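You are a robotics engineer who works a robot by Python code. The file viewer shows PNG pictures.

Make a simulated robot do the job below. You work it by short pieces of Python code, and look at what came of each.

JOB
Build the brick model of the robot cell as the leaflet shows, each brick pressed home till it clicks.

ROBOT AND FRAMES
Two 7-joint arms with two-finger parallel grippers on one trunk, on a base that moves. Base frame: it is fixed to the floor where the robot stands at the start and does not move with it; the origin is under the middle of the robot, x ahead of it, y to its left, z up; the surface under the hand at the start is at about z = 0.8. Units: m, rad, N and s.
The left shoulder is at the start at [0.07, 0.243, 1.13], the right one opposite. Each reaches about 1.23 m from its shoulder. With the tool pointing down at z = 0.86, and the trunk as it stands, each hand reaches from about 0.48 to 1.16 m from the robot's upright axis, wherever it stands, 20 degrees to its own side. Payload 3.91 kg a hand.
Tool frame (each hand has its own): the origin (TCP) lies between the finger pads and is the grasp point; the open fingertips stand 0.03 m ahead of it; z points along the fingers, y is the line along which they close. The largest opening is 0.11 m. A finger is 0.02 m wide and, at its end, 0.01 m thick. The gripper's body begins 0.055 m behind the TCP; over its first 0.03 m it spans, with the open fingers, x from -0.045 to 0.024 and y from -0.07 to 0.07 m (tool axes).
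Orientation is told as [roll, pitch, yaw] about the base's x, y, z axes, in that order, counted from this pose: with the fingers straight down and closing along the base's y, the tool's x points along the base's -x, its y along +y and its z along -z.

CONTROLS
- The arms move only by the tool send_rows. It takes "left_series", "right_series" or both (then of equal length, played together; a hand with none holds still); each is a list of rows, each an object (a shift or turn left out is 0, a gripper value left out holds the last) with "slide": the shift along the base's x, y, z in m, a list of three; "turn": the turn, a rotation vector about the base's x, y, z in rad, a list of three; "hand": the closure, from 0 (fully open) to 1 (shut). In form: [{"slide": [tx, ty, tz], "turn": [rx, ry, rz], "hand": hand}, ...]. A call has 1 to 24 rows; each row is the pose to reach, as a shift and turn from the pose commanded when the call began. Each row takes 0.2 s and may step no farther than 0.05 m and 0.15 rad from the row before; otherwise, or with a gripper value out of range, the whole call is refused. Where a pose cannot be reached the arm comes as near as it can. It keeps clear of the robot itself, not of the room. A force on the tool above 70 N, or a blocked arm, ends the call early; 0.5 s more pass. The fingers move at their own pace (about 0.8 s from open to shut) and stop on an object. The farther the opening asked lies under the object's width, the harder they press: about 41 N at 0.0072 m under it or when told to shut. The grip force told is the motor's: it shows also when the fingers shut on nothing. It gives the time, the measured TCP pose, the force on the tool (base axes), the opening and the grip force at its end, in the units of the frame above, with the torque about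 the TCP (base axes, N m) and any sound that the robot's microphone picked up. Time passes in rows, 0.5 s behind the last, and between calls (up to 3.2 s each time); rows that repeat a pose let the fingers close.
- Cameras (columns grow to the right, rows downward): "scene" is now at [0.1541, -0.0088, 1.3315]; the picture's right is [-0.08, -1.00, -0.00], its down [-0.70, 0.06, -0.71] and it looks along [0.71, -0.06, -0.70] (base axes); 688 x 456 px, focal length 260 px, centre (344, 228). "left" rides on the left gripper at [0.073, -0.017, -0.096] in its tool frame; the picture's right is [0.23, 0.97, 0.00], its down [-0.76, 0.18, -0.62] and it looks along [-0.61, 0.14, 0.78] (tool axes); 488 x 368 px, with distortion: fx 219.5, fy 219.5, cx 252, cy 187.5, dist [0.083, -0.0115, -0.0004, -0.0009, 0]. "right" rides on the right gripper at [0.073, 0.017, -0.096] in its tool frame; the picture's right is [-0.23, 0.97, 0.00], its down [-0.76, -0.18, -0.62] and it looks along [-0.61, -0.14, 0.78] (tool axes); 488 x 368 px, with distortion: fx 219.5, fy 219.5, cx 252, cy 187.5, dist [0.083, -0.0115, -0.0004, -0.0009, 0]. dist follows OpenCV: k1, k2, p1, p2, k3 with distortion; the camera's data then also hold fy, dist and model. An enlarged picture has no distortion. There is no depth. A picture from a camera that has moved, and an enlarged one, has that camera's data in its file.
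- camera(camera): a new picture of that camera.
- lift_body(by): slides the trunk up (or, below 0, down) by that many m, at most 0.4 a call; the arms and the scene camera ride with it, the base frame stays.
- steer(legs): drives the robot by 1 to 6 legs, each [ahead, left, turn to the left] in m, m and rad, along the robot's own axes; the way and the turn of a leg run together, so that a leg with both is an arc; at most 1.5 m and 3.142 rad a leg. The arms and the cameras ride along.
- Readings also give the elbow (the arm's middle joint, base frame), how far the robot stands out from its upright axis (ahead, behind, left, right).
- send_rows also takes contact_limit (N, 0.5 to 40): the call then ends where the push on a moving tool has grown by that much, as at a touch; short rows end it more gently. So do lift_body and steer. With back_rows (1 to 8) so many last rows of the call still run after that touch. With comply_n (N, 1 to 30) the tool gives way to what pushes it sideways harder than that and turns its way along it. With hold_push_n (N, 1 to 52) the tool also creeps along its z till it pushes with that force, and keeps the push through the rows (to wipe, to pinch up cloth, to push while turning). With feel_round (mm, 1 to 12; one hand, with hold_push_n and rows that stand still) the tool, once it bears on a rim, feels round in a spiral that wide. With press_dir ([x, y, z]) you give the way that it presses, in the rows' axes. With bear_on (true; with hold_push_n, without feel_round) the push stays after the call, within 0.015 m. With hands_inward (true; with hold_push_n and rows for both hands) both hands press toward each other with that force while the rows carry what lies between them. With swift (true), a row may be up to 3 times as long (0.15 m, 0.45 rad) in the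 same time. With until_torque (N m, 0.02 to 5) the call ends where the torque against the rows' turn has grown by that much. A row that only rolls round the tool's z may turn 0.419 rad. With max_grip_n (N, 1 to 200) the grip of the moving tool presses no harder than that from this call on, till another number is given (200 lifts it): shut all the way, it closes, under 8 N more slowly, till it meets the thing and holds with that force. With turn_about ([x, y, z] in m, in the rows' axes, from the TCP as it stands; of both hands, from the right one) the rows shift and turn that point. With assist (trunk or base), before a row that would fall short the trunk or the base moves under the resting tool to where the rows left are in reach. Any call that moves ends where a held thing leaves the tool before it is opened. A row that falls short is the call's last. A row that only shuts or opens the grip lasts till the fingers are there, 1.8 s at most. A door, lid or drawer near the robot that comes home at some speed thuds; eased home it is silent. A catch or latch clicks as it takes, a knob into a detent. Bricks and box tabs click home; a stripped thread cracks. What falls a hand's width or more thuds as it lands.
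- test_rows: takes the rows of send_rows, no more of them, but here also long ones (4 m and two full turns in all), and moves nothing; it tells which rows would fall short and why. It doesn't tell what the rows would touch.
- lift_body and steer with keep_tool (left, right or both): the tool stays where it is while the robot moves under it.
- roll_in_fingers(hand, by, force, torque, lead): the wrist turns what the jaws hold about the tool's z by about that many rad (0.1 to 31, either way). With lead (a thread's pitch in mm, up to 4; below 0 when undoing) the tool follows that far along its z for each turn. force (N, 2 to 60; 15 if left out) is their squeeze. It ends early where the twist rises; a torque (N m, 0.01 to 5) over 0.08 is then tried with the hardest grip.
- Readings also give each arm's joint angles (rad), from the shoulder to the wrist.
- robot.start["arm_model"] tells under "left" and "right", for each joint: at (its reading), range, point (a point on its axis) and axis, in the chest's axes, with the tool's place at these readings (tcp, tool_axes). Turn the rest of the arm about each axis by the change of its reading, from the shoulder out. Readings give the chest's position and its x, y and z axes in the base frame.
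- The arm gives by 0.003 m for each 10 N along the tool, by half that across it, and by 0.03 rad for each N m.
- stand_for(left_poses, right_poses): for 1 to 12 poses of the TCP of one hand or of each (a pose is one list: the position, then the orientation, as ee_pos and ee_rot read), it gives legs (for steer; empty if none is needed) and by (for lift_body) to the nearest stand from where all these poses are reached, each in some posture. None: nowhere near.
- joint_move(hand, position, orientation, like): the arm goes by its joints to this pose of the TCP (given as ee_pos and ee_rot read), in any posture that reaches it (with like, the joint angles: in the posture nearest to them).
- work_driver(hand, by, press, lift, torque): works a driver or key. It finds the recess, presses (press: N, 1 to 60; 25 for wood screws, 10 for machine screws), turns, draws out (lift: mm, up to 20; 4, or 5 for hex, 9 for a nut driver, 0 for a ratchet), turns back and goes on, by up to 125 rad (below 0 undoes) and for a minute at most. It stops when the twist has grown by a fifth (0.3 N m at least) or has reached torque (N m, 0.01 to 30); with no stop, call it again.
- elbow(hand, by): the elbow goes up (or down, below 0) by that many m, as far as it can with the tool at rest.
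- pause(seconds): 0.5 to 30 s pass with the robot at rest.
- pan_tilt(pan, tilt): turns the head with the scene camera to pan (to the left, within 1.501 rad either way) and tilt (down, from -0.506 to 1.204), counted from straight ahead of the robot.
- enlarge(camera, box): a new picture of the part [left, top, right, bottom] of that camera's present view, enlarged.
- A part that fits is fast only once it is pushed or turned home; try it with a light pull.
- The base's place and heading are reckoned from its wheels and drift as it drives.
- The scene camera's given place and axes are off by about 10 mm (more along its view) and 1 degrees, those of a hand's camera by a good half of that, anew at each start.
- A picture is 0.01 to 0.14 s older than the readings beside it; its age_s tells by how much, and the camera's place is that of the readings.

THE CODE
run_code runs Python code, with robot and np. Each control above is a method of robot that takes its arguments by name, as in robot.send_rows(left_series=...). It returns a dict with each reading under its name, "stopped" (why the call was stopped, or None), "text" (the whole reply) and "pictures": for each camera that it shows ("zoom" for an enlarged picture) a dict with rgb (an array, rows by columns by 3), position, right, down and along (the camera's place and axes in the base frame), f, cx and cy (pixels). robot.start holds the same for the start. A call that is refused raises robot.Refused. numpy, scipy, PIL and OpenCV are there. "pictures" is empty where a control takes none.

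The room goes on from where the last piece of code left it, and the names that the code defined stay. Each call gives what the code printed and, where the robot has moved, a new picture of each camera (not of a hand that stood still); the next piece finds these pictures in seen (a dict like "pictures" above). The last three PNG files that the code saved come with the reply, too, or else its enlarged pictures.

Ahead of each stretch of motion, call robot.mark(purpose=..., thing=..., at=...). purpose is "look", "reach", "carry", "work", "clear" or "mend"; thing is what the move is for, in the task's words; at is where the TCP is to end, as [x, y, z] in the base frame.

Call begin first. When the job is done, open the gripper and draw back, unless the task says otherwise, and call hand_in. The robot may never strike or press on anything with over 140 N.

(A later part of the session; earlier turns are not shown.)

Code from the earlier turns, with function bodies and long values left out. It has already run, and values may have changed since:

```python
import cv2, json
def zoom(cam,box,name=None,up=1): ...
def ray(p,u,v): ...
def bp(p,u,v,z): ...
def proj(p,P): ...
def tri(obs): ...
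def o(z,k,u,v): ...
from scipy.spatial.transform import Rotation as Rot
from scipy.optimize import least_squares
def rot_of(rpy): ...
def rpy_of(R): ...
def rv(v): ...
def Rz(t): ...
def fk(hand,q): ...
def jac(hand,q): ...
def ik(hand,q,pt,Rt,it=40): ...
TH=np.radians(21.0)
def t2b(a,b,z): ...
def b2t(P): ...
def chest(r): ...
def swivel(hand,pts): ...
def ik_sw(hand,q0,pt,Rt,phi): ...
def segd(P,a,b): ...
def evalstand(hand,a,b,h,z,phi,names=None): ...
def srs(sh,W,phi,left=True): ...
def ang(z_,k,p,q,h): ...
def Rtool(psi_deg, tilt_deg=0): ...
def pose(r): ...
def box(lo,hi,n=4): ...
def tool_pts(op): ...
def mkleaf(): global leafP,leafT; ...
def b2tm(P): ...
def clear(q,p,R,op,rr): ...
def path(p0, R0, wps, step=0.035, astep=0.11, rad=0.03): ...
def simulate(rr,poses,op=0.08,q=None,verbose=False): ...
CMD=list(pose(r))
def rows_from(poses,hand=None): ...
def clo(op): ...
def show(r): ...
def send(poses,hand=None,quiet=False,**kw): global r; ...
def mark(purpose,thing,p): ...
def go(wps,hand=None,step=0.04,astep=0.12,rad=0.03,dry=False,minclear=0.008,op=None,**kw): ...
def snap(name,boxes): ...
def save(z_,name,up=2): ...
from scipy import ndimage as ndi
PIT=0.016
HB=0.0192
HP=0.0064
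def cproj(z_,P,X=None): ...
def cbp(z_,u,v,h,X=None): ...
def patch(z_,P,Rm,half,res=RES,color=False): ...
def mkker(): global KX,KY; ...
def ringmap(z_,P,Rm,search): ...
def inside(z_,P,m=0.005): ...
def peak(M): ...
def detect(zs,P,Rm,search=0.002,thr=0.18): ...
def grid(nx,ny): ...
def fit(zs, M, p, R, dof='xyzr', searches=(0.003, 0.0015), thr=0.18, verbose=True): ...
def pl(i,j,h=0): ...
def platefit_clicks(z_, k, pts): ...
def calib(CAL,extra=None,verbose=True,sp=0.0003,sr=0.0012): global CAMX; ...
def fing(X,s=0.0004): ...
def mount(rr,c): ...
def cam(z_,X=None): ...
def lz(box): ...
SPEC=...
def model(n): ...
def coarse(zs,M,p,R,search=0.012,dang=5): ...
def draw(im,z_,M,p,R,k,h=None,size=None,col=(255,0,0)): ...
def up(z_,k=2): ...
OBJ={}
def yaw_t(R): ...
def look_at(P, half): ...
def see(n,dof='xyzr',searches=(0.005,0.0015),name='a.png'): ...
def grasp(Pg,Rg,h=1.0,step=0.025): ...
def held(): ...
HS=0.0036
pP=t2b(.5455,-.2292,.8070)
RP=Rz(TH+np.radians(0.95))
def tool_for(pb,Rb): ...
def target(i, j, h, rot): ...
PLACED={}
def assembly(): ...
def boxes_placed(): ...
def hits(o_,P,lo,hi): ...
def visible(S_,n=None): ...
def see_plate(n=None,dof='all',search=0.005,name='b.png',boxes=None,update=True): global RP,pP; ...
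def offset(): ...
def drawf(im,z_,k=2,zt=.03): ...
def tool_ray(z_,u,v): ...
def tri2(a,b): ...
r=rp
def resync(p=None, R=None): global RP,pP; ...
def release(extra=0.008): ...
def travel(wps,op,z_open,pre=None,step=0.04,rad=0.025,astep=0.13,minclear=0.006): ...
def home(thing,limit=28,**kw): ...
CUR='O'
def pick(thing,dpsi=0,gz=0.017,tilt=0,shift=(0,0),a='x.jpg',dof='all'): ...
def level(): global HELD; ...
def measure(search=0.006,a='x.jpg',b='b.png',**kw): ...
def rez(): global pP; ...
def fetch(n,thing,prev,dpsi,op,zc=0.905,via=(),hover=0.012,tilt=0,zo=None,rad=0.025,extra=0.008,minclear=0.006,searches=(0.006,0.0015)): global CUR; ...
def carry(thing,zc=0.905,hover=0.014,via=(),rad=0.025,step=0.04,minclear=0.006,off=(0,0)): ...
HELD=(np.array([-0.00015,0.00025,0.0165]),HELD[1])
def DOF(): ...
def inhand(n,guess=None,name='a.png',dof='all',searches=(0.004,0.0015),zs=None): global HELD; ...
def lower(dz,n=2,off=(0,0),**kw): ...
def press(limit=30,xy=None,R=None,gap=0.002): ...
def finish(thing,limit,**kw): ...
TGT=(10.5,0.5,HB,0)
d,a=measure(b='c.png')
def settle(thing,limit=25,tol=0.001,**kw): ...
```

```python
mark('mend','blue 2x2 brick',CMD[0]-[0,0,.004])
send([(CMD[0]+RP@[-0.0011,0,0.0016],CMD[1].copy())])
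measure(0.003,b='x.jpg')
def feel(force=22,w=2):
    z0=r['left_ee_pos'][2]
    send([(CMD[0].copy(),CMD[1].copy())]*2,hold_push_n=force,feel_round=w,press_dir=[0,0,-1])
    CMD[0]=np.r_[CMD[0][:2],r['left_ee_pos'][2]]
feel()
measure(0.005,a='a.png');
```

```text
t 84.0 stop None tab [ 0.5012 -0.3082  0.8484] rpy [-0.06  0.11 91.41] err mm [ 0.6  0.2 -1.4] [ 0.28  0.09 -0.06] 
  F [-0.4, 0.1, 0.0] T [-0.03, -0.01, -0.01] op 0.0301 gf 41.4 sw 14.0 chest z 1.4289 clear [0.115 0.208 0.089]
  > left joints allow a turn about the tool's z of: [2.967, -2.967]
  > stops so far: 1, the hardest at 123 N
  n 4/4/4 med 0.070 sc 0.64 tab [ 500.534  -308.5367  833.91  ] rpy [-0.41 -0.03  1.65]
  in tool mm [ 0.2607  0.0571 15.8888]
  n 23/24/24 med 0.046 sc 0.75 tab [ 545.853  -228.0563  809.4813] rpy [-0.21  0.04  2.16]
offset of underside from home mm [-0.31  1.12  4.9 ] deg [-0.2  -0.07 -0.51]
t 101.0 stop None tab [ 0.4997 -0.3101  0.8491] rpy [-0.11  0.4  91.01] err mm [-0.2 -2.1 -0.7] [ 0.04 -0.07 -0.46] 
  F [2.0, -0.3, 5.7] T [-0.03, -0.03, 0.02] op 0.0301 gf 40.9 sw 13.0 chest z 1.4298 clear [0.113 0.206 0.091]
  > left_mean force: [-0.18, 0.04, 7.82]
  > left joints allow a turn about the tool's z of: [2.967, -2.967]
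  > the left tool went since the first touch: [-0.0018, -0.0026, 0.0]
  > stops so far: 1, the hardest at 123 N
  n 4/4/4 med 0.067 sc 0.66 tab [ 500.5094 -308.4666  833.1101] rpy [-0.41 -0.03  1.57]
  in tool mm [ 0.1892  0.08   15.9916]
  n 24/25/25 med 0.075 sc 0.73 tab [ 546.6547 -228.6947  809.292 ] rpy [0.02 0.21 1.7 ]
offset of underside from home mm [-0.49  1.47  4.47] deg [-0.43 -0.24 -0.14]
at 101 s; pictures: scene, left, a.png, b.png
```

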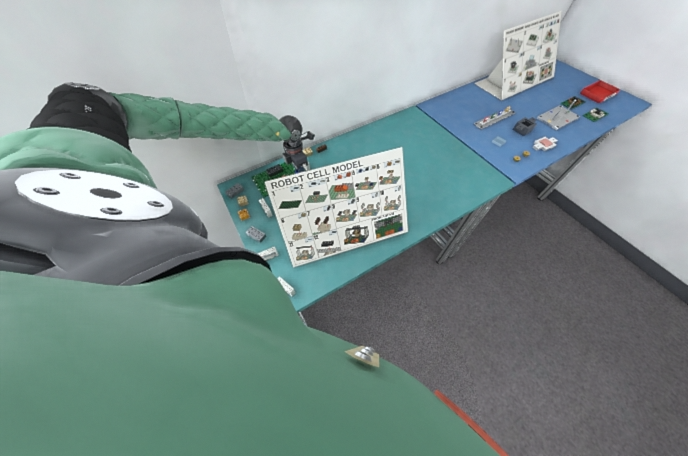

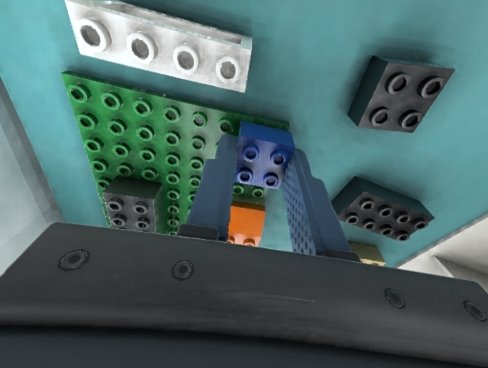

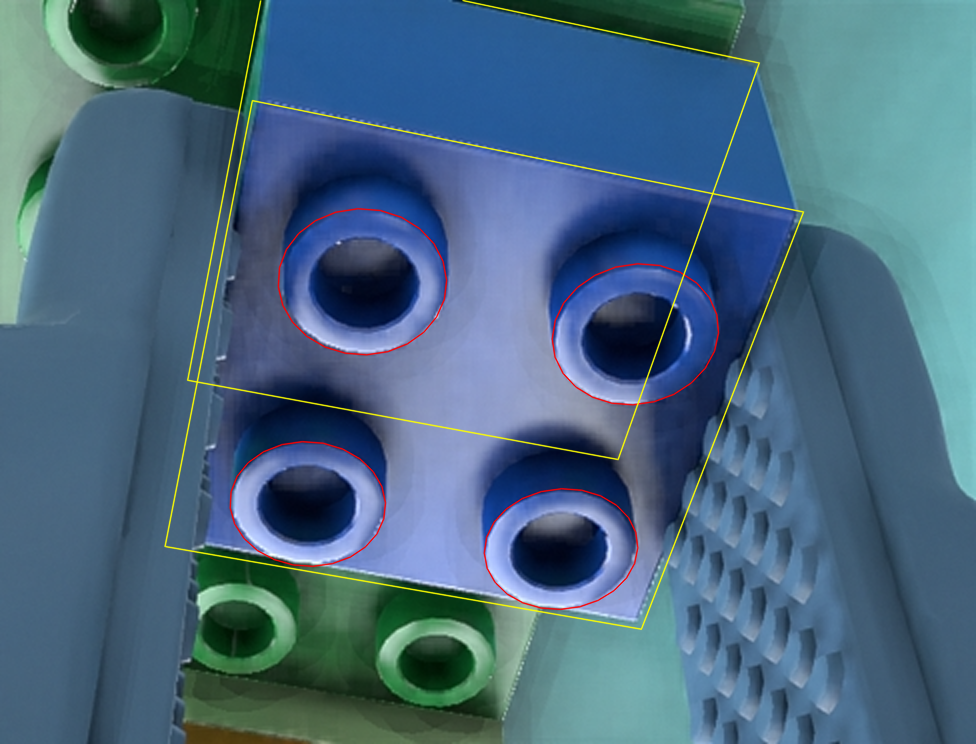

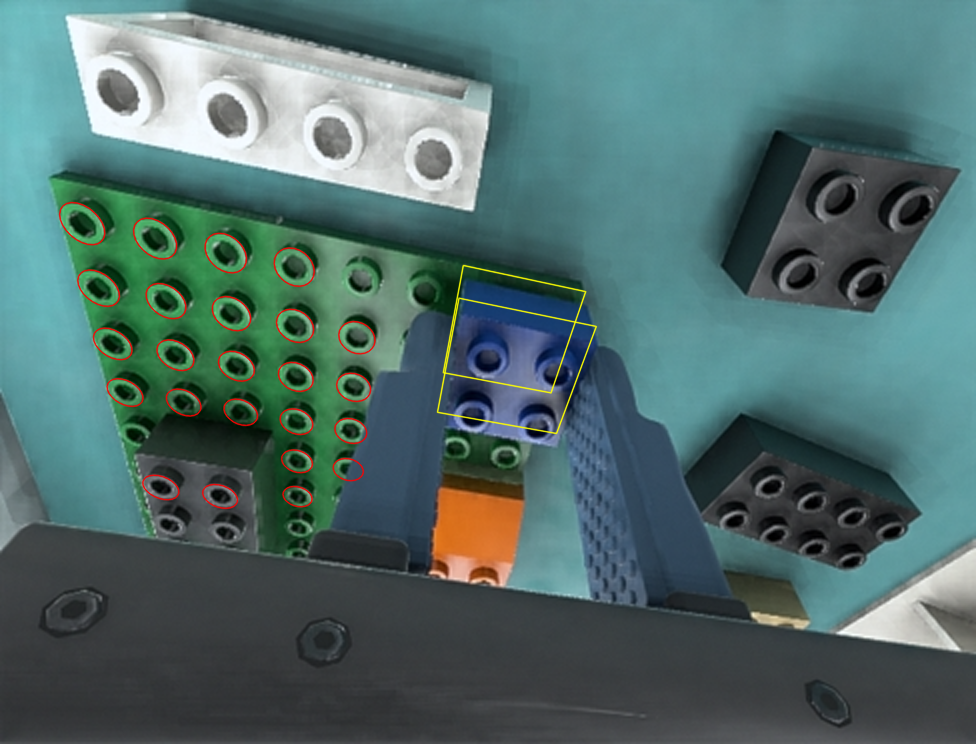

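```python
GAP=0.0002; HSE=0.0039
def box_edges(n,p,R,z_):
    nx,ny,h=SPEC[n][:3];a,b=nx*PIT/2-GAP,ny*PIT/2-GAP;c=R.T@(cam(z_)[0]-p);E=[]
    for ax,half,ot in((0,a,b),(1,b,a)):
        for s in(-1,1):
            def pt(t,zz):
                v=np.zeros(3);v[ax]=s*half;v[1-ax]=t;v[2]=zz;return v
            facing=(c[ax]*s-half)/np.linalg.norm(c)
            if not(n=='SL' and(ax==0 or s<0)): E.append((f'top{ax}{s:+d}',pt(-ot+.002,-HSE),pt(ot-.002,-HSE)))
            if facing>0.12: E.append((f'bot{ax}{s:+d}',pt(-ot+.002,-HSE-h),pt(ot-.002,-HSE-h)))
    return E
def edge_obs(n,p,R,z_,srch=0.0007,fingers=True):
    out=[];c,_=cam(z_);T=z_['T'];ct=T[1].T@(c-T[0]);op=r['left_opening']/2
    img=z_.setdefault('lc',np.log(z_['rgb'].astype(np.float32)+12));H,W=img.shape[:2]
    for name,A,B in box_edges(n,p,R,z_):
        N=max(8,int(np.linalg.norm(B-A)/.0007));M=A+np.linspace(0,1,N)[:,None]*(B-A);Wp=p+M@R.T
        ok=np.ones(N,bool);Wt=(Wp-T[0])@T[1]
        for lo,hi in[([-.012,op-.001,-.06],[.012,op+.014,.034]),([-.012,-op-.014,-.06],[.012,-op+.001,.034]),([-.045,-.07,-.09],[.026,.07,-.053])]: ok&=~hits(ct,Wt,np.array(lo),np.array(hi))
        co=R.T@(c-p)
        for m in model(n): ok&=~hits(co,M,m-[.0042,.0042,HSE-.0005],m+[.0042,.0042,.0004])
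        uv=cproj(z_,Wp);d=uv[-1]-uv[0];d/=np.linalg.norm(d);nr=np.array([-d[1],d[0]])
        px=z_['f']/np.linalg.norm(p-c);s=np.arange(-srch*px-2,srch*px+2.01,0.25)
        ok&=(uv.min(1)>8)&(uv[:,0]<W-8)&(uv[:,1]<H-8)
        idx=np.where(ok)[0]
        if len(idx)<6: continue
        for part in np.array_split(idx,2 if len(idx)>=12 else 1):
            G=(uv[part,None,:]+s[None,:,None]*nr-0.5).astype(np.float32)
            pr=np.median(cv2.remap(img,G[...,0],G[...,1],cv2.INTER_CUBIC),0)
            g=np.linalg.norm(ndi.gaussian_filter1d(pr,3,axis=0,order=1,mode='nearest'),axis=1)*4
            k=g[8:-8].argmax()+8
            if g[k]<0.04 or k in(8,len(g)-9): continue
            j=part[len(part)//2];out.append((name,M[j],uv[j]+s[k]*nr,nr,s[k]/px,g[k]))
    return out
def fit_edges(n,z_,p,R,ob,dof='xyzr',verbose=True):
    idx={'xyr':[0,1,5],'xyzr':[0,1,2,5],'all':[0,1,2,3,4,5]}[dof]
    for it in range(2):
        eo=edge_obs(n,p,R,z_);px=z_['f']/np.linalg.norm(p-cam(z_)[0])*1e-3
        def upd(x):
            X=np.zeros(6);X[idx]=x;return p+X[:3],rv(X[3:])@R
        def f(x):
            pp,RR=upd(x)
            return np.concatenate([(cproj(zz,pp+RR@m)[0]-uv)/px/.09 for m,zz,uv,sc in ob]+[[(cproj(z_,pp+RR@m)[0]-uv)@nr/px/.05] for _,m,uv,nr,_,_ in eo])
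        s=least_squares(f,np.zeros(len(idx)),loss='cauchy',f_scale=2,x_scale=[1e-3 if i<3 else 1e-2 for i in idx]);p,R=upd(s.x)
    if verbose: print('  edges',[(e[0],round(float(x*.05),2)) for e,x in zip(eo,s.fun[2*len(ob):])])
    return p,R
# check on loose pieces of known height
for n in('K2','K1','W4'):
    p,R=OBJ[n];p=np.r_[p[:2],0]; p[2]=(pP+RP@np.r_[(RP.T@(OBJ[n][0]-pP))[:2],SPEC[n][2]-HP])[2];R=RP@Rz(np.radians(yaw_t(R)-yaw_t(RP)))
    z_=look_at(p+model(n)@R.T,0.018);p1,R1,s=coarse([z_],model(n),p,R,0.006,3)
    p1,R1,ob=fit([z_],model(n),p1,R1,'xyr',(0.0015,));print(n,[(e[0],round(float(e[4]*1e3),2)) for e in edge_obs(n,p1,R1,z_)])
    p2,R2=fit_edges(n,z_,p1,R1,ob);print((p2-p1)*1e3)
p,R=held();z_=look_at(p+model(CUR)@R.T,0.017);p,R,ob=fit([z_],model(CUR),p,R,'xyzr',(0.0015,))
p,R=fit_edges(CUR,z_,p,R,ob);print(CMD[1].T@(p-CMD[0])*1e3,yaw_t(R))
```

```text
n 4/4/4 med 0.077 sc 0.56 tab [ 438.5258 -356.2373  822.4578] rpy [0.03 0.2  6.71]
K2 [('top0-1', 0.45), ('top0-1', 0.45), ('top0+1', 0.2), ('top0+1', 0.26), ('bot0+1', -0.12), ('bot0+1', -0.06), ('top1-1', 0.13), ('top1-1', -0.25), ('top1+1', 0.39), ('top1+1', 0.39)]
  edges [('top0-1', 0.02), ('top0-1', -0.08), ('top0+1', -0.1), ('top0+1', -0.2), ('bot0+1', 0.03), ('bot0+1', -0.01), ('top1-1', -0.19), ('top1-1', 0.08), ('top1+1', -0.01), ('top1+1', -0.11)]
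[-0.7669 -0.1294 -1.4495]
  n 8/8/8 med 0.042 sc 0.75 tab [ 394.332  -277.0106  822.6311] rpy [-0.03  0.2  -9.87]
K1 [('top0-1', 0.43), ('top0-1', 0.43), ('top0+1', 0.31), ('top0+1', 0.24), ('bot0+1', -0.2), ('bot0+1', -0.2), ('top1-1', 0.05), ('top1-1', 0.05), ('bot1-1', -0.07), ('bot1-1', -0.07), ('top1+1', 0.43), ('top1+1', 0.49)]
  edges [('top0-1', -0.26), ('top0-1', -0.26), ('top0+1', -0.35), ('top0+1', -0.35), ('bot0+1', 0.04), ('bot0+1', 0.03), ('top1-1', -0.05), ('top1-1', -0.06), ('bot1-1', 0.08), ('bot1-1', 0.01), ('top1+1', -0.26), ('top1+1', -0.39)]
[-0.602   0.1522 -0.5285]
  n 4/4/4 med 0.031 sc 0.73 tab [ 550.9177 -353.9423  841.2543] rpy [0.02 0.21 2.76]
W4 [('top0-1', 0.0), ('top0-1', 0.0), ('top0+1', -0.19), ('top0+1', -0.19), ('top1-1', -0.38), ('top1-1', -0.38), ('bot1-1', -0.13), ('bot1-1', -0.13), ('top1+1', 0.0), ('top1+1', 0.0)]
  edges [('top0-1', 0.04), ('top0-1', 0.04), ('top0+1', 0.02), ('top0+1', 0.01), ('top1-1', 0.26), ('top1-1', 0.32), ('bot1-1', 0.07), ('bot1-1', 0.06), ('top1+1', -0.07), ('top1+1', -0.01)]
[-0.0331  0.0829 -0.2138]
  n 4/4/4 med 0.066 sc 0.67 tab [ 500.5294 -308.5225  833.2139] rpy [-0.41 -0.03  1.58]
  edges [('top1-1', 0.15), ('bot1-1', 0.02), ('bot1-1', -0.05), ('top1+1', -0.03), ('top1+1', -0.05)]
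[-0.391   0.2591 16.9215] 1.5222245719727232
at 101 s; pictures: 306_zoom.png, 307_zoom.png, 308_zoom.png
```

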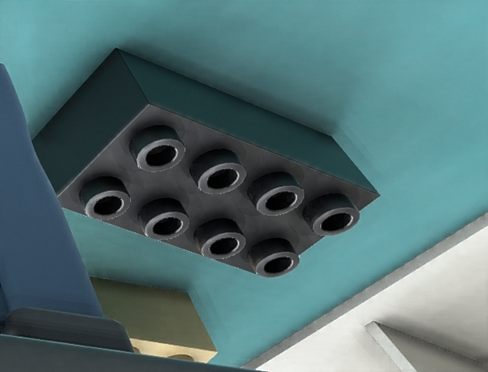

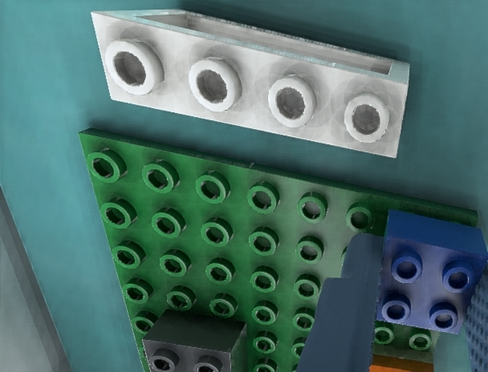

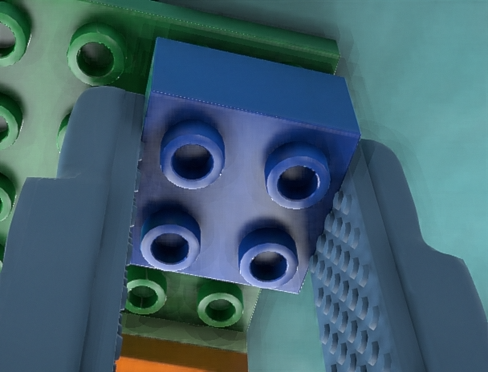

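```python
HSE=0.00375
def inhand(n,guess=None,name='a.png',dof='all',searches=(0.004,0.0015),zs=None):
    global HELD
    p,R=guess if guess is not None else held()
    M=model(n); nx,ny,h=SPEC[n][:3]
    if zs is None: zs=[look_at(np.vstack([p+grid(nx,ny)@R.T,p+grid(nx,ny)@R.T-[0,0,h+HS]]),0.012)]
    if guess is not None or searches[0]>0.003: p,R,s=coarse(zs,M,p,R,searches[0],3)
    d0='xyr' if n=='SL' else 'xyzr'
    p,R,ob=fit(zs,M,p,R,d0,(0.0025,),verbose=False)
    p,R,ob=fit(zs,M,p,R,dof,searches[1:],verbose=False); t0=CMD[1].T@(p-CMD[0])*1e3
    p,R=fit_edges(n,zs[0],p,R,ob,dof)
    HELD=(CMD[1].T@(p-CMD[0]),CMD[1].T@R); print('  studs',len(ob),t0.round(2),'in tool mm',(HELD[0]*1e3).round(2),'rpy',np.degrees(Rot.from_matrix(Rz(-TH)@R).as_euler('xyz')).round(2))
    z_=zs[0];im=up(z_);draw(im,z_,M,p,R,2,h,(nx,ny));save(im,name,1);return p,R
d,a=measure(0.003,b='x.jpg')
def slide(d,k=1.15,dz=0.0008):
    v=-RP@np.r_[d[:2],0];v=v*k+v/np.linalg.norm(v)*0.0003;p0=CMD[0].copy();R=CMD[1].copy()
    send([(p0+v*t-[0,0,dz*t],R) for t in(.4,.75,1)])
slide(d)
d,a=measure(0.003,a='a.png')
```

```text
edges [('top1-1', 0.64), ('top1-1', 0.11), ('bot1-1', -0.0), ('bot1-1', -0.06), ('top1+1', -0.04), ('top1+1', -0.11)]
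  studs 4 [ 0.23  0.07 15.89] in tool mm [-0.35  0.26 16.92] rpy [-0.41 -0.03  1.61]
  n 24/25/25 med 0.071 sc 0.73 tab [ 546.6569 -228.6956  809.2881] rpy [0.01 0.21 1.7 ]
offset of underside from home mm [-0.66  2.01  3.53] deg [-0.42 -0.23 -0.09]
t 101.9 stop None tab [ 0.5    -0.3114  0.8479] rpy [-0.11  0.23 91.64] err mm [-1.1 -1.1 -0.4] [ 0.2  -0.01  0.17] 
  F [-1.0, 2.5, 9.6] T [0.09, 0.07, 0.0] op 0.0301 gf 40.8 sw 13.0 chest z 1.4303 clear [0.113 0.207 0.09 ]
  > left joints allow a turn about the tool's z of: [2.967, -3.142]
  > stops so far: 1, the hardest at 123 N
  edges [('top1-1', 0.62), ('top1-1', 0.11), ('bot1-1', -0.0), ('bot1-1', -0.08), ('top1+1', -0.05), ('top1+1', -0.08)]
  studs 4 [ 0.08  0.15 16.13] in tool mm [-0.46  0.32 17.1 ] rpy [-0.41 -0.03  1.57]
  n 23/24/24 med 0.065 sc 0.73 tab [ 548.204  -231.6643  808.4312] rpy [-0.1   0.09  1.19]
offset of underside from home mm [-0.63  2.1   3.35] deg [-0.31 -0.12  0.38]
at 102 s; pictures: scene, a.png, b.png
```

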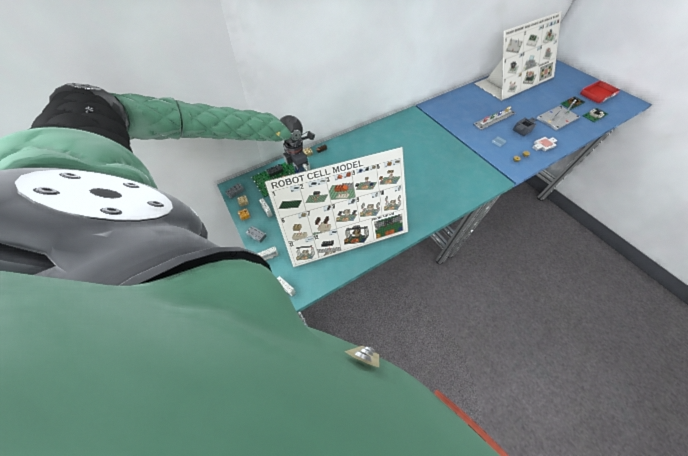

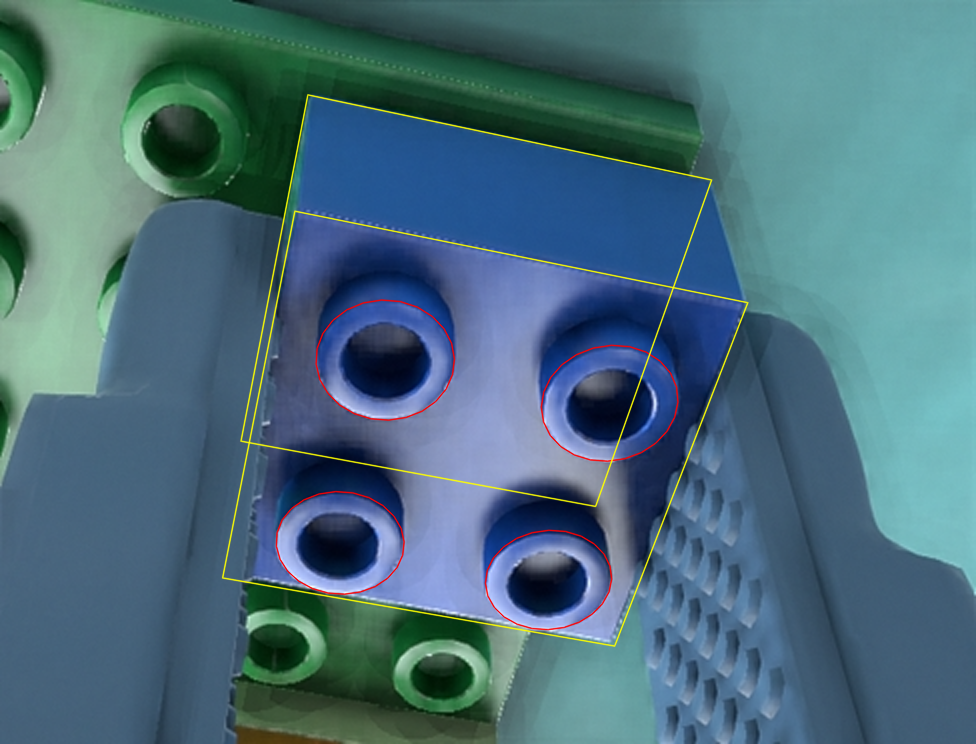

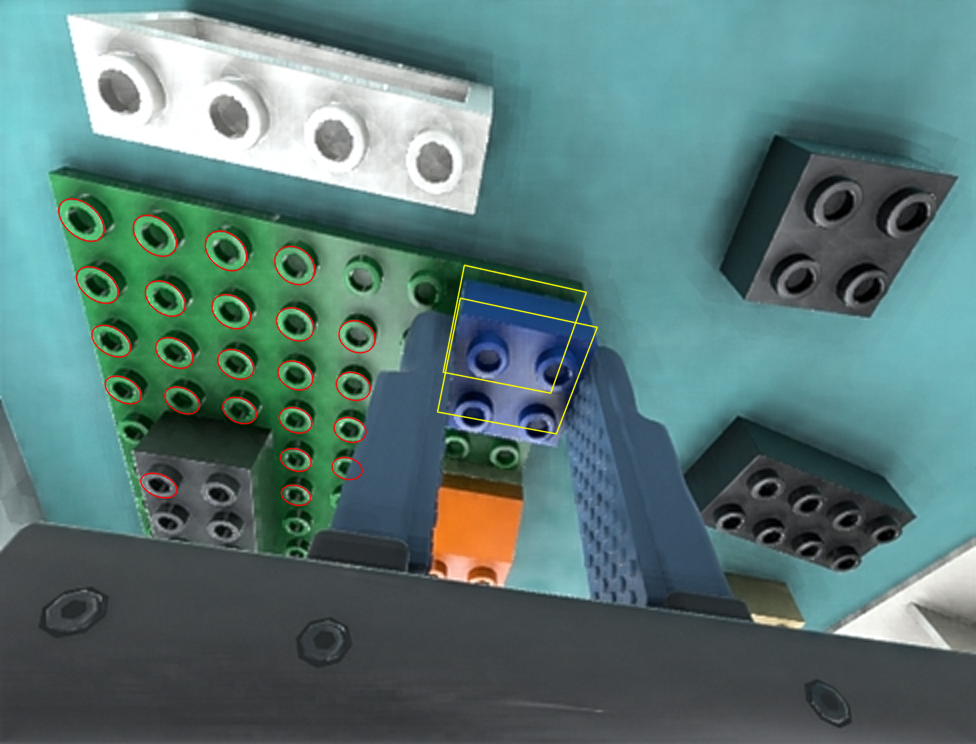

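```python
send([(CMD[0]+RP@[-0.0001,0.0005,0.0042],CMD[1].copy())]*2)
d,a=measure(0.005,b='x.jpg')
```

```text
t 102.9 stop None tab [ 0.4979 -0.3095  0.8485] rpy [-0.11  0.4  91.7 ] err mm [-3.6 -0.6 -4. ] [ 0.04 -0.07  0.23] 
  F [-0.1, -0.8, -0.6] T [-0.01, -0.02, -0.03] op 0.0301 gf 40.4 sw 13.0 chest z 1.4288 clear [0.111 0.205 0.093]
  > left joints allow a turn about the tool's z of: [2.967, -2.967]
  > stops so far: 1, the hardest at 123 N
  edges [('top1-1', 0.61), ('top1-1', 0.12), ('bot1-1', -0.0), ('bot1-1', -0.1), ('top1+1', -0.04), ('top1+1', -0.1)]
  studs 4 [ 0.11  0.13 16.08] in tool mm [-0.37  0.28 16.94] rpy [-0.41 -0.03  1.57]
  n 25/26/26 med 0.053 sc 0.73 tab [ 548.4368 -231.4994  812.5094] rpy [0.04 0.1  1.18]
offset of underside from home mm [-0.91  2.35  3.82] deg [-0.45 -0.13  0.39]
at 103 s; pictures: scene, 327_zoom.png, 328_zoom.png, 329_zoom.png
```

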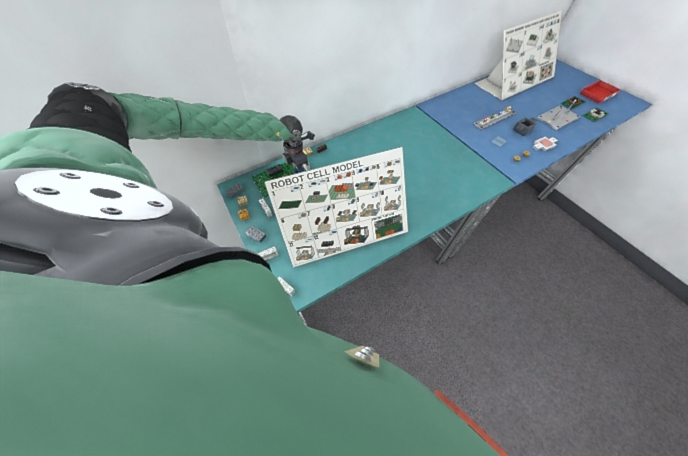

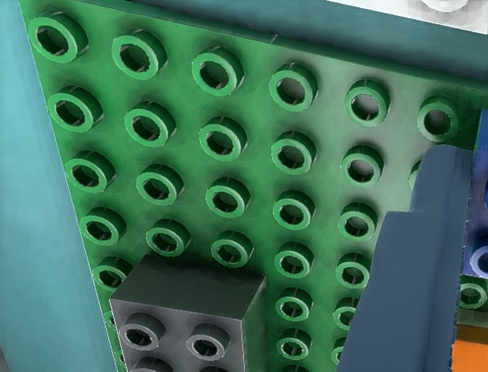

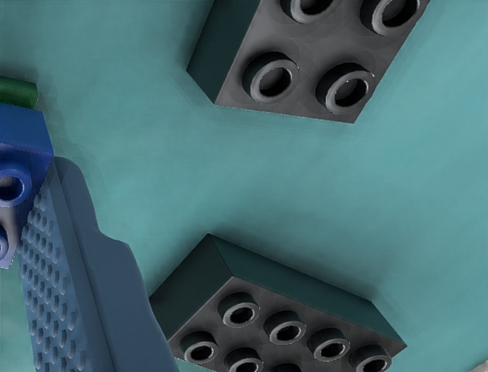

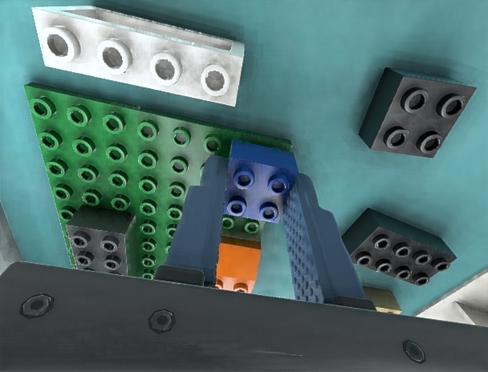

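```python
HIST=[]
def nudge(d,zt=0.005,gain=1.0):
    dv=np.r_[-gain*d[:2],zt-d[2]]
    send([(CMD[0]+RP@dv,CMD[1].copy())]*2,quiet=True)
    d2,a2=measure(0.004,b='x.jpg');HIST.append((dv,d2-d));print('   asked',(dv*1e3).round(2),'got',((d2-d)*1e3).round(2),'F',r['left_force']);return d2,a2
d,a=nudge(d,0.0052)
```

```text
edges [('top1-1', 0.62), ('top1-1', 0.12), ('bot1-1', -0.03), ('bot1-1', -0.07), ('top1+1', -0.05), ('top1+1', -0.05)]
  studs 4 [-0.14  0.26 16.46] in tool mm [-0.47  0.39 17.14] rpy [-0.41 -0.03  1.37]
  n 24/25/25 med 0.061 sc 0.73 tab [ 548.3047 -231.9319  812.9087] rpy [-0.    0.14  1.19]
offset of underside from home mm [0.03 0.53 4.5 ] deg [-0.41 -0.17  0.19]
   asked [ 0.91 -2.35  1.38] got [ 0.94 -1.82  0.68] F [1.4, 0.4, 0.3]
at 104 s; pictures: scene, 335_zoom.png, 336_zoom.png, 337_zoom.png
```

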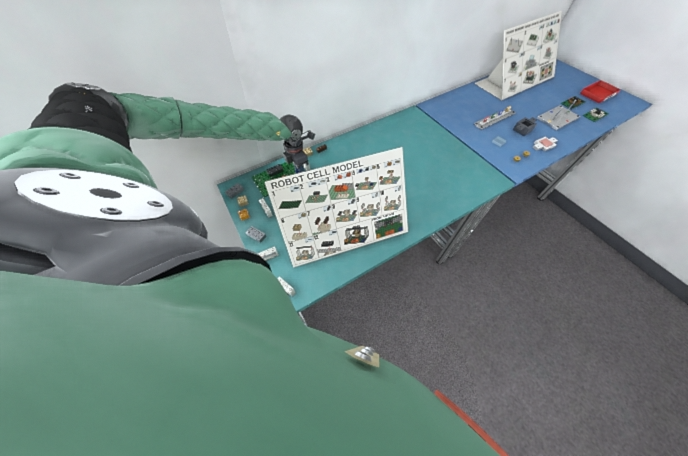

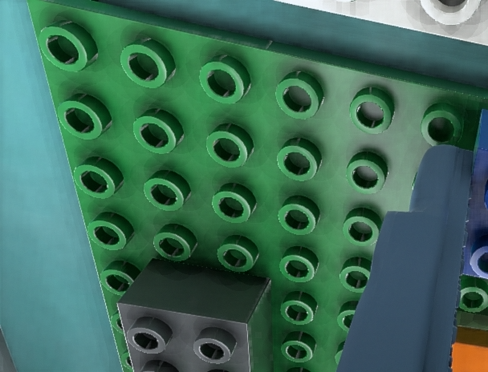

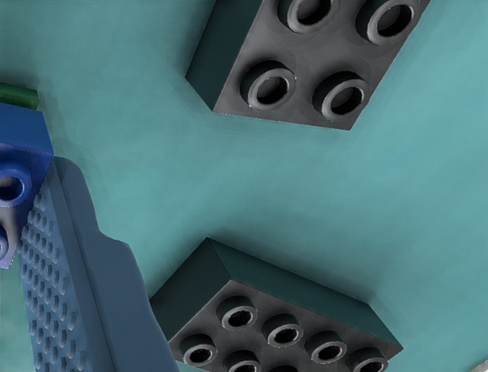

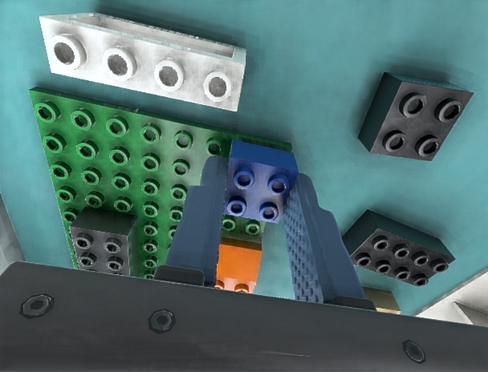

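```python
def finish(thing,limit,d,gain=0.6,**kw):
    xy=(CMD[0]-RP@np.r_[d[:2]*gain,0])[:2]
    mark('work',thing,np.r_[xy,CMD[0][2]-d[2]])
    press(limit,xy=xy,gap=max(0,d[2]))
    d,a=measure(search=0.005,**kw)
    if 'click' in r['text']: PLACED[CUR]=TGT; rez(); print('HOME',CUR)
    return d,a
d,a=finish('blue 2x2 brick',22,d,gain=0.4)
```

```text
t 105.7 stop stopped in row 6 (left hand): the force on the tool changed by as much as was asked; the commanded pose now lies on the row's line, as far along as the tool got tab [ 0.4994 -0.314   0.8449] rpy [-0.17  0.11 91.53] err mm [-2.3 -2.2  6.1] [ 0.33 -0.02  0.05] 
  F [-0.2, -1.1, 2.3] T [0.06, -0.03, -0.01] op 0.0301 gf 41.1 sw 12.0 chest z 1.4286 clear [0.111 0.209 0.091]
  > left joints allow a turn about the tool's z of: [2.967, -3.142]
  > heard: click
  > stops so far: 1, the hardest at 123 N
  > stopped in row 6 (left hand): the force on the tool changed by as much as was asked; the commanded pose now lies on the row's line, as far along as the tool got
  edges [('top1-1', 0.53), ('top1-1', 0.06), ('bot1-1', -0.01), ('bot1-1', -0.05), ('top1+1', -0.03), ('top1+1', -0.03)]
  studs 4 [-0.01  0.25 16.29] in tool mm [-0.49  0.4  17.11] rpy [-0.41 -0.03  1.31]
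  n 21/22/22 med 0.051 sc 0.72 tab [ 548.3042 -231.9059  808.3872] rpy [-0.36  0.07  1.26]
offset of underside from home mm [-0.09  0.41 -0.86] deg [-0.05 -0.1   0.04]
HOME U
at 106 s; pictures: scene, left, b.png
```

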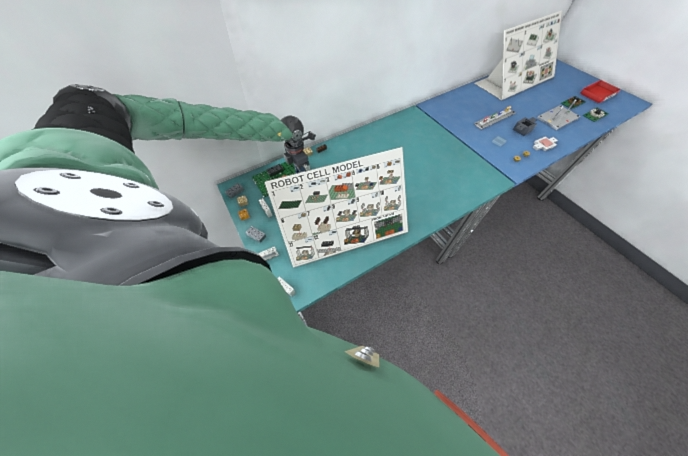

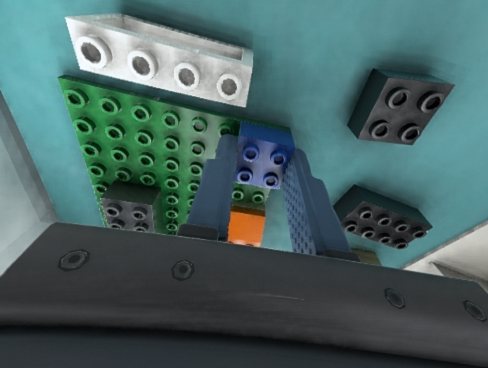

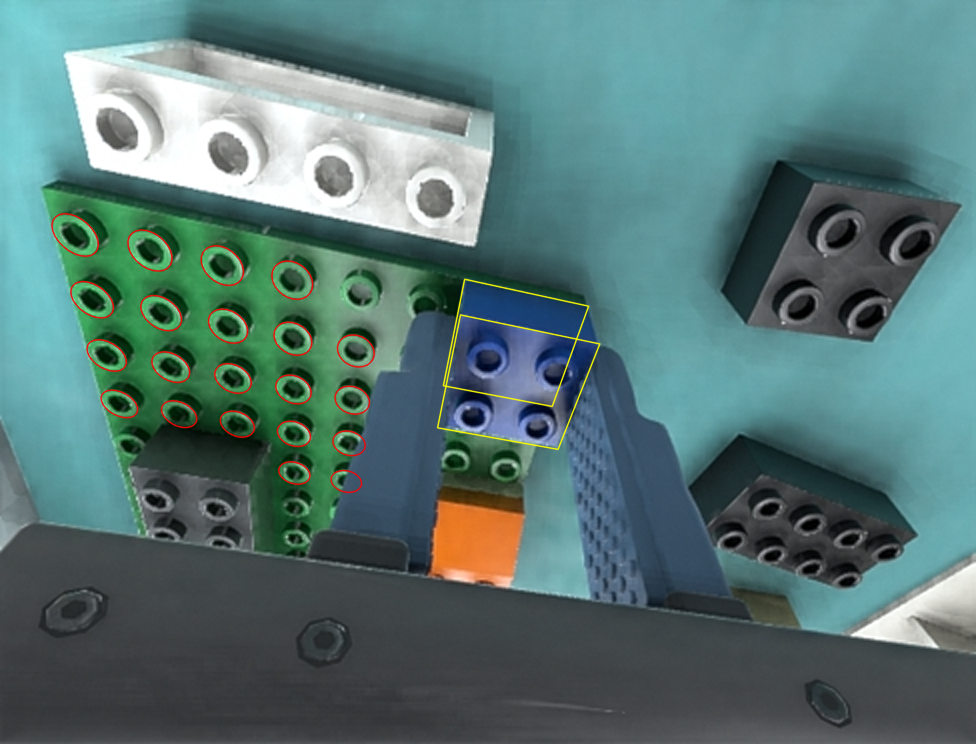

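```python
data=[]
for n in('U','K2','K1','W4'):
    if n=='U': p,R=target(*TGT)
    else:
        p,R=OBJ[n];p=np.r_[p[:2],0]; p[2]=(pP+RP@np.r_[(RP.T@(OBJ[n][0]-pP))[:2],SPEC[n][2]-HP])[2];R=RP@Rz(np.radians(yaw_t(R)-yaw_t(RP)))
    z_=look_at(p+model(n)@R.T,0.02)
    if n!='U': p,R,s=coarse([z_],model(n),p,R,0.006,3)
    p,R,ob=fit([z_],model(n),p,R,'xyr',(0.0015,));data.append((n,z_,p,R,ob))
for HSE in(.0036,.004,.0044,.0048):
    print(HSE)
    for n,z_,p,R,ob in data:
        e=edge_obs(n,p,R,z_,srch=.001);D={}
        for x in e: D.setdefault(x[0],[]).append(x[4]*1e3)
        print('  ',n,{k:round(float(np.mean(w)),2) for k,w in D.items()})
```

```text
n 4/4/4 med 0.075 sc 0.66 tab [ 502.2113 -312.9069  826.763 ] rpy [-0.36  0.07  1.69]
  n 4/4/4 med 0.052 sc 0.61 tab [ 438.9272 -355.7254  820.704 ] rpy [-0.35  0.1   6.18]
  n 8/8/8 med 0.044 sc 0.75 tab [ 395.353  -276.0288  820.2485] rpy [ -0.37  -0.   -10.39]
  n 4/4/4 med 0.039 sc 0.71 tab [ 551.1522 -354.3503  839.7711] rpy [-0.36  0.08  2.28]
0.0036
   U {'top1-1': -0.37, 'bot1-1': -0.03, 'top1+1': 0.27}
   K2 {'top0-1': 0.72, 'top0+1': 0.39, 'bot0+1': -0.01, 'top1-1': -0.01, 'bot1-1': 0.09, 'top1+1': 0.52}
   K1 {'top0-1': 0.77, 'top0+1': 0.57, 'bot0+1': 0.07, 'top1-1': 0.27, 'bot1-1': 0.07, 'top1+1': 0.63}
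   W4 {'top0-1': 0.05, 'top0+1': -0.44, 'top1-1': -0.25, 'bot1-1': -0.15, 'top1+1': 0.15}
0.004
   U {'top1-1': -0.57, 'bot1-1': -0.2, 'top1+1': 0.01}
   K2 {'top0-1': 0.36, 'top0+1': 0.13, 'bot0+1': -0.17, 'top1-1': -0.11, 'bot1-1': -0.34, 'top1+1': 0.33}
   K1 {'top0-1': 0.3, 'top0+1': 0.2, 'bot0+1': -0.27, 'top1-1': 0.03, 'bot1-1': -0.13, 'top1+1': 0.37}
   W4 {'top0-1': 0.05, 'top0+1': -0.15, 'top1-1': -0.34, 'bot1-1': -0.21, 'top1+1': -0.02}
0.0044
   U {'top1-1': -0.4, 'bot1-1': -0.33, 'top1+1': -0.2}
   K2 {'top0-1': 0.03, 'top0+1': -0.14, 'bot0+1': -0.37, 'top1-1': -0.2, 'bot1-1': -0.4, 'top1+1': 0.13}
   K1 {'top0-1': -0.13, 'top0+1': -0.2, 'bot0+1': -0.53, 'top1-1': -0.23, 'bot1-1': -0.33, 'top1+1': 0.1}
   W4 {'top0-1': 0.02, 'top0+1': 0.15, 'top1-1': -0.48, 'bot1-1': -0.28, 'top1+1': -0.18}
0.0048
   U {'top1-1': -0.63, 'bot1-1': -0.5, 'top1+1': -0.42}
   K2 {'top0-1': -0.3, 'top0+1': -0.37, 'bot0+1': -0.57, 'top1-1': -0.27, 'bot1-1': -0.17, 'top1+1': -0.07}
   K1 {'top0-1': -0.53, 'top0+1': -0.53, 'bot0+1': -0.87, 'top1-1': -0.47, 'bot1-1': -0.53, 'top1+1': -0.2}
   W4 {'top0-1': -0.02, 'top0+1': 0.44, 'top1-1': -0.54, 'bot1-1': -0.31, 'top1+1': -0.34}
at 106 s; pictures: 348_zoom.png, 349_zoom.png, 350_zoom.png
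```

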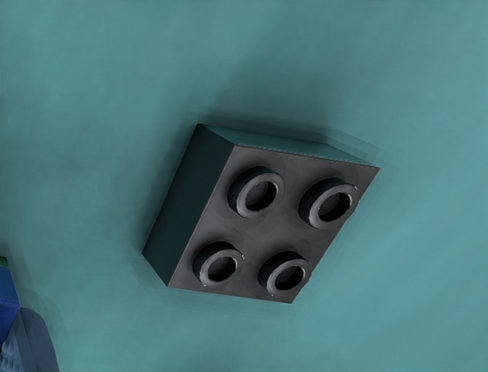

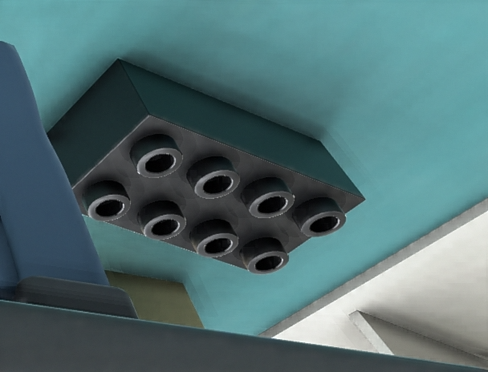

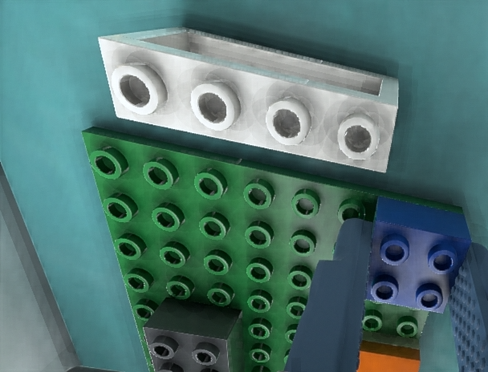

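```python
HSE=0.0042
def box_edges(n,p,R,z_):
    nx,ny,h=SPEC[n][:3];a,b=nx*PIT/2-GAP,ny*PIT/2-GAP;c=R.T@(cam(z_)[0]-p);E=[]
    for ax,half,ot in((0,a,b),(1,b,a)):
        for s in(-1,1):
            def pt(t,zz):
                v=np.zeros(3);v[ax]=s*half;v[1-ax]=t;v[2]=zz;return v
            facing=(c[ax]*s-half)/np.linalg.norm(c)
            if facing>0.12: E.append((f'bot{ax}{s:+d}',pt(-ot+.002,-.0036-h),pt(ot-.002,-.0036-h)))
            elif facing<-0.03 and n!='SL': E.append((f'top{ax}{s:+d}',pt(-ot+.002,-HSE),pt(ot-.002,-HSE)))
    return E
inhand(CUR,searches=(0.003,0.0012),name='x.jpg',dof='xyzr');offset()
for n,z_,p,R,ob in data[1:]: OBJ[n]=[p,Rz(np.arctan2(R[1,0],R[0,0]))]
fetch('K2','black 2x2 brick','blue 2x2 brick',90,0.044,zc=0.888)
```

```text
edges [('bot1-1', 0.01), ('bot1-1', 0.0), ('top1+1', 0.02), ('top1+1', 0.05)]
  studs 4 [-0.01  0.25 16.29] in tool mm [-0.    0.23 16.16] rpy [-0.41 -0.03  1.23]
offset of underside from home mm [ 0.08 -0.08  0.09] deg [-0.05 -0.1  -0.04]
sim 5 {'arm': 0.084, 'grip': 0.149, 'wall': 0.088, 'jl': 0.85, 'sw': 8.0, 'err': 0.0}
t 108.4 stop None tab [ 0.4375 -0.3574  0.8648] rpy [ 0.   -0.06 96.4 ] err mm [-0.8 -2.1  0.5] [0.05 0.03 0.22] 
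  F [-0.1, -0.2, -0.5] T [-0.01, 0.01, 0.0] op 0.0442 gf 0.1 sw 8.0 chest z 1.4292 clear [0.083 0.154 0.138]
  > left joints allow a turn about the tool's z of: [3.142, -2.793]
  > stops so far: 1, the hardest at 123 N
  n 3/4/4 med 0.128 sc 0.45 tab [ 438.9151 -357.6882  821.8569] rpy [0.   0.   4.89]
at 108 s; pictures: scene, left, a.png
```

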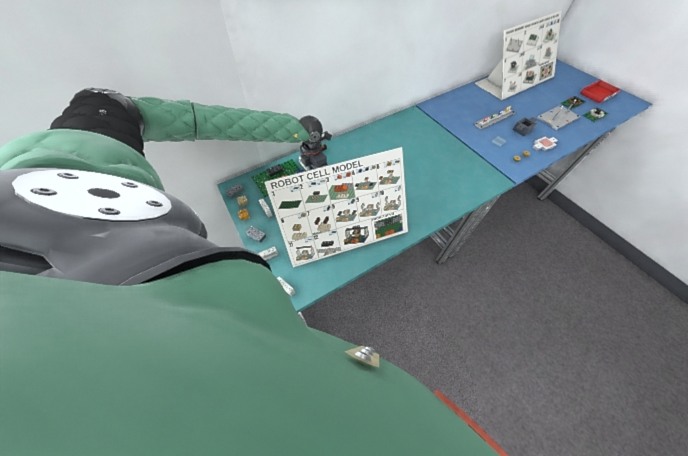

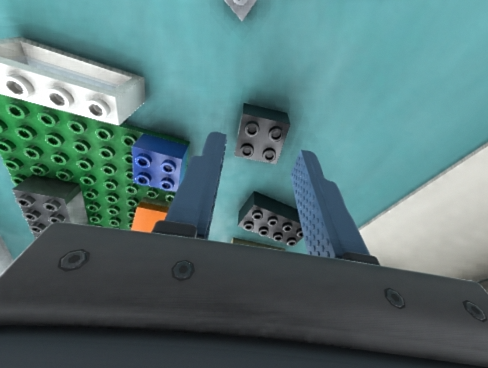

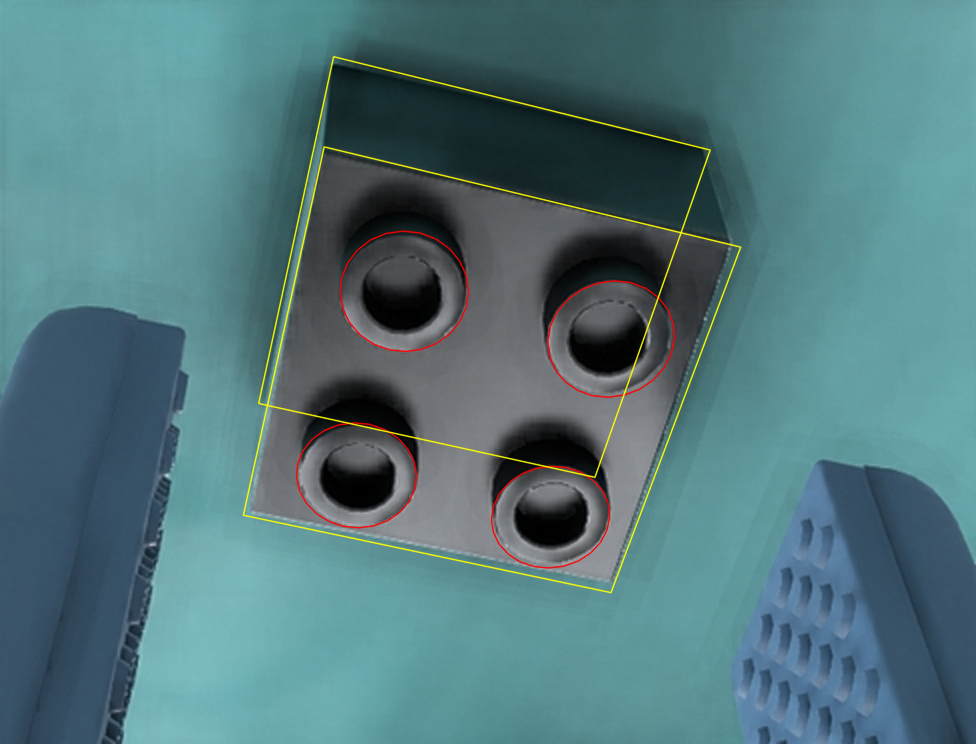

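```python
def see(n,dof='xyzr',searches=(0.005,0.0015),name='a.png'):
    p,R=OBJ[n];M=model(n);nx,ny,h=SPEC[n][:3]
    z_=look_at(np.vstack([p+grid(nx,ny)@R.T,p+grid(nx,ny)@R.T-[0,0,h+HS]]),0.016)
    p,R,s=coarse([z_],M,p,R,searches[0],3)
    p,R,ob=fit([z_],M,p,R,dof,searches[1:])
    if dof!='xy':
        p,R=fit_edges(n,z_,p,R,ob,dof);print('  ->',n,b2t(p)*1e3,round(yaw_t(R),2))
    OBJ[n]=[p,R]
    im=up(z_);draw(im,z_,M,p,R,2,h,(nx,ny));save(im,name,1);return z_
see('K2',name='x.jpg')
pick('black 2x2 brick',90,dof='xyzr')
assert 0.029<r['left_opening']<0.033 and HELD[0][2]>0.0145
TGT=(0.5,0.5,HB,0)
carry('black 2x2 brick',zc=0.892,hover=0.016)
d,a=measure(a='a.png')
```

```text
n 3/4/4 med 0.200 sc 0.45 tab [ 439.394  -358.4354  823.4831] rpy [0.   0.   5.54]
  edges [('top0-1', 0.0), ('top0-1', -0.24), ('bot1-1', -0.01), ('bot1-1', 0.02), ('top1+1', -0.05), ('top1+1', 0.02)]
  -> K2 [ 438.8888 -357.2702  821.0566] 5.87
t 110.1 stop None tab [ 0.4358 -0.357   0.8378] rpy [ 0.11 -0.11 95.94] err mm [-3.2 -1.  -0.3] [0.05 0.15 0.07] 
  F [0.9, 0.3, 1.4] T [-0.02, -0.01, 0.0] op 0.0302 gf 41.0 sw 8.0 chest z 1.4292 clear [0.072 0.166 0.142]
  > left_mean force: [-0.05, 0.19, 0.12]
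  > left joints allow a turn about the tool's z of: [3.142, -2.967]
  > stops so far: 1, the hardest at 123 N
  edges [('bot1-1', 0.01), ('bot1-1', 0.0), ('top1+1', -0.01), ('top1+1', -0.02)]
  studs 3 [ 1.22 -0.22 15.42] in tool mm [ 0.3   0.09 16.76] rpy [0.   0.   5.23]
sim 9 {'arm': 0.081, 'grip': 0.145, 'wall': 0.091, 'jl': 0.74, 'sw': 28.0, 'err': 0.0}
t 112.5 stop None tab [ 0.4977 -0.1519  0.8579] rpy [ 0.17  0.06 92.1 ] err mm [-1.1  0.2 -0.6] [0.24 0.21 0.2 ] 
  F [-0.3, -0.4, 0.0] T [0.01, -0.01, 0.02] op 0.0302 gf 40.9 sw 27.0 chest z 1.4293 clear [0.128 0.177 0.092]
  > left joints allow a turn about the tool's z of: [2.793, -2.967]
  > stops so far: 1, the hardest at 123 N
  edges [('bot1-1', 0.01), ('bot1-1', -0.02), ('top1+1', 0.02), ('top1+1', -0.02)]
  studs 4 [ 0.2   0.19 16.92] in tool mm [ 0.32  0.15 16.74] rpy [-0.36  0.07  1.25]
  n 28/29/30 med 0.045 sc 0.65 tab [ 546.5347 -232.5998  810.0884] rpy [-0.22 -0.03  1.12]
offset of underside from home mm [ 1.52  0.46 12.82] deg [-0.14  0.1   0.14]
at 112 s; pictures: scene, left, a.png, b.png
```

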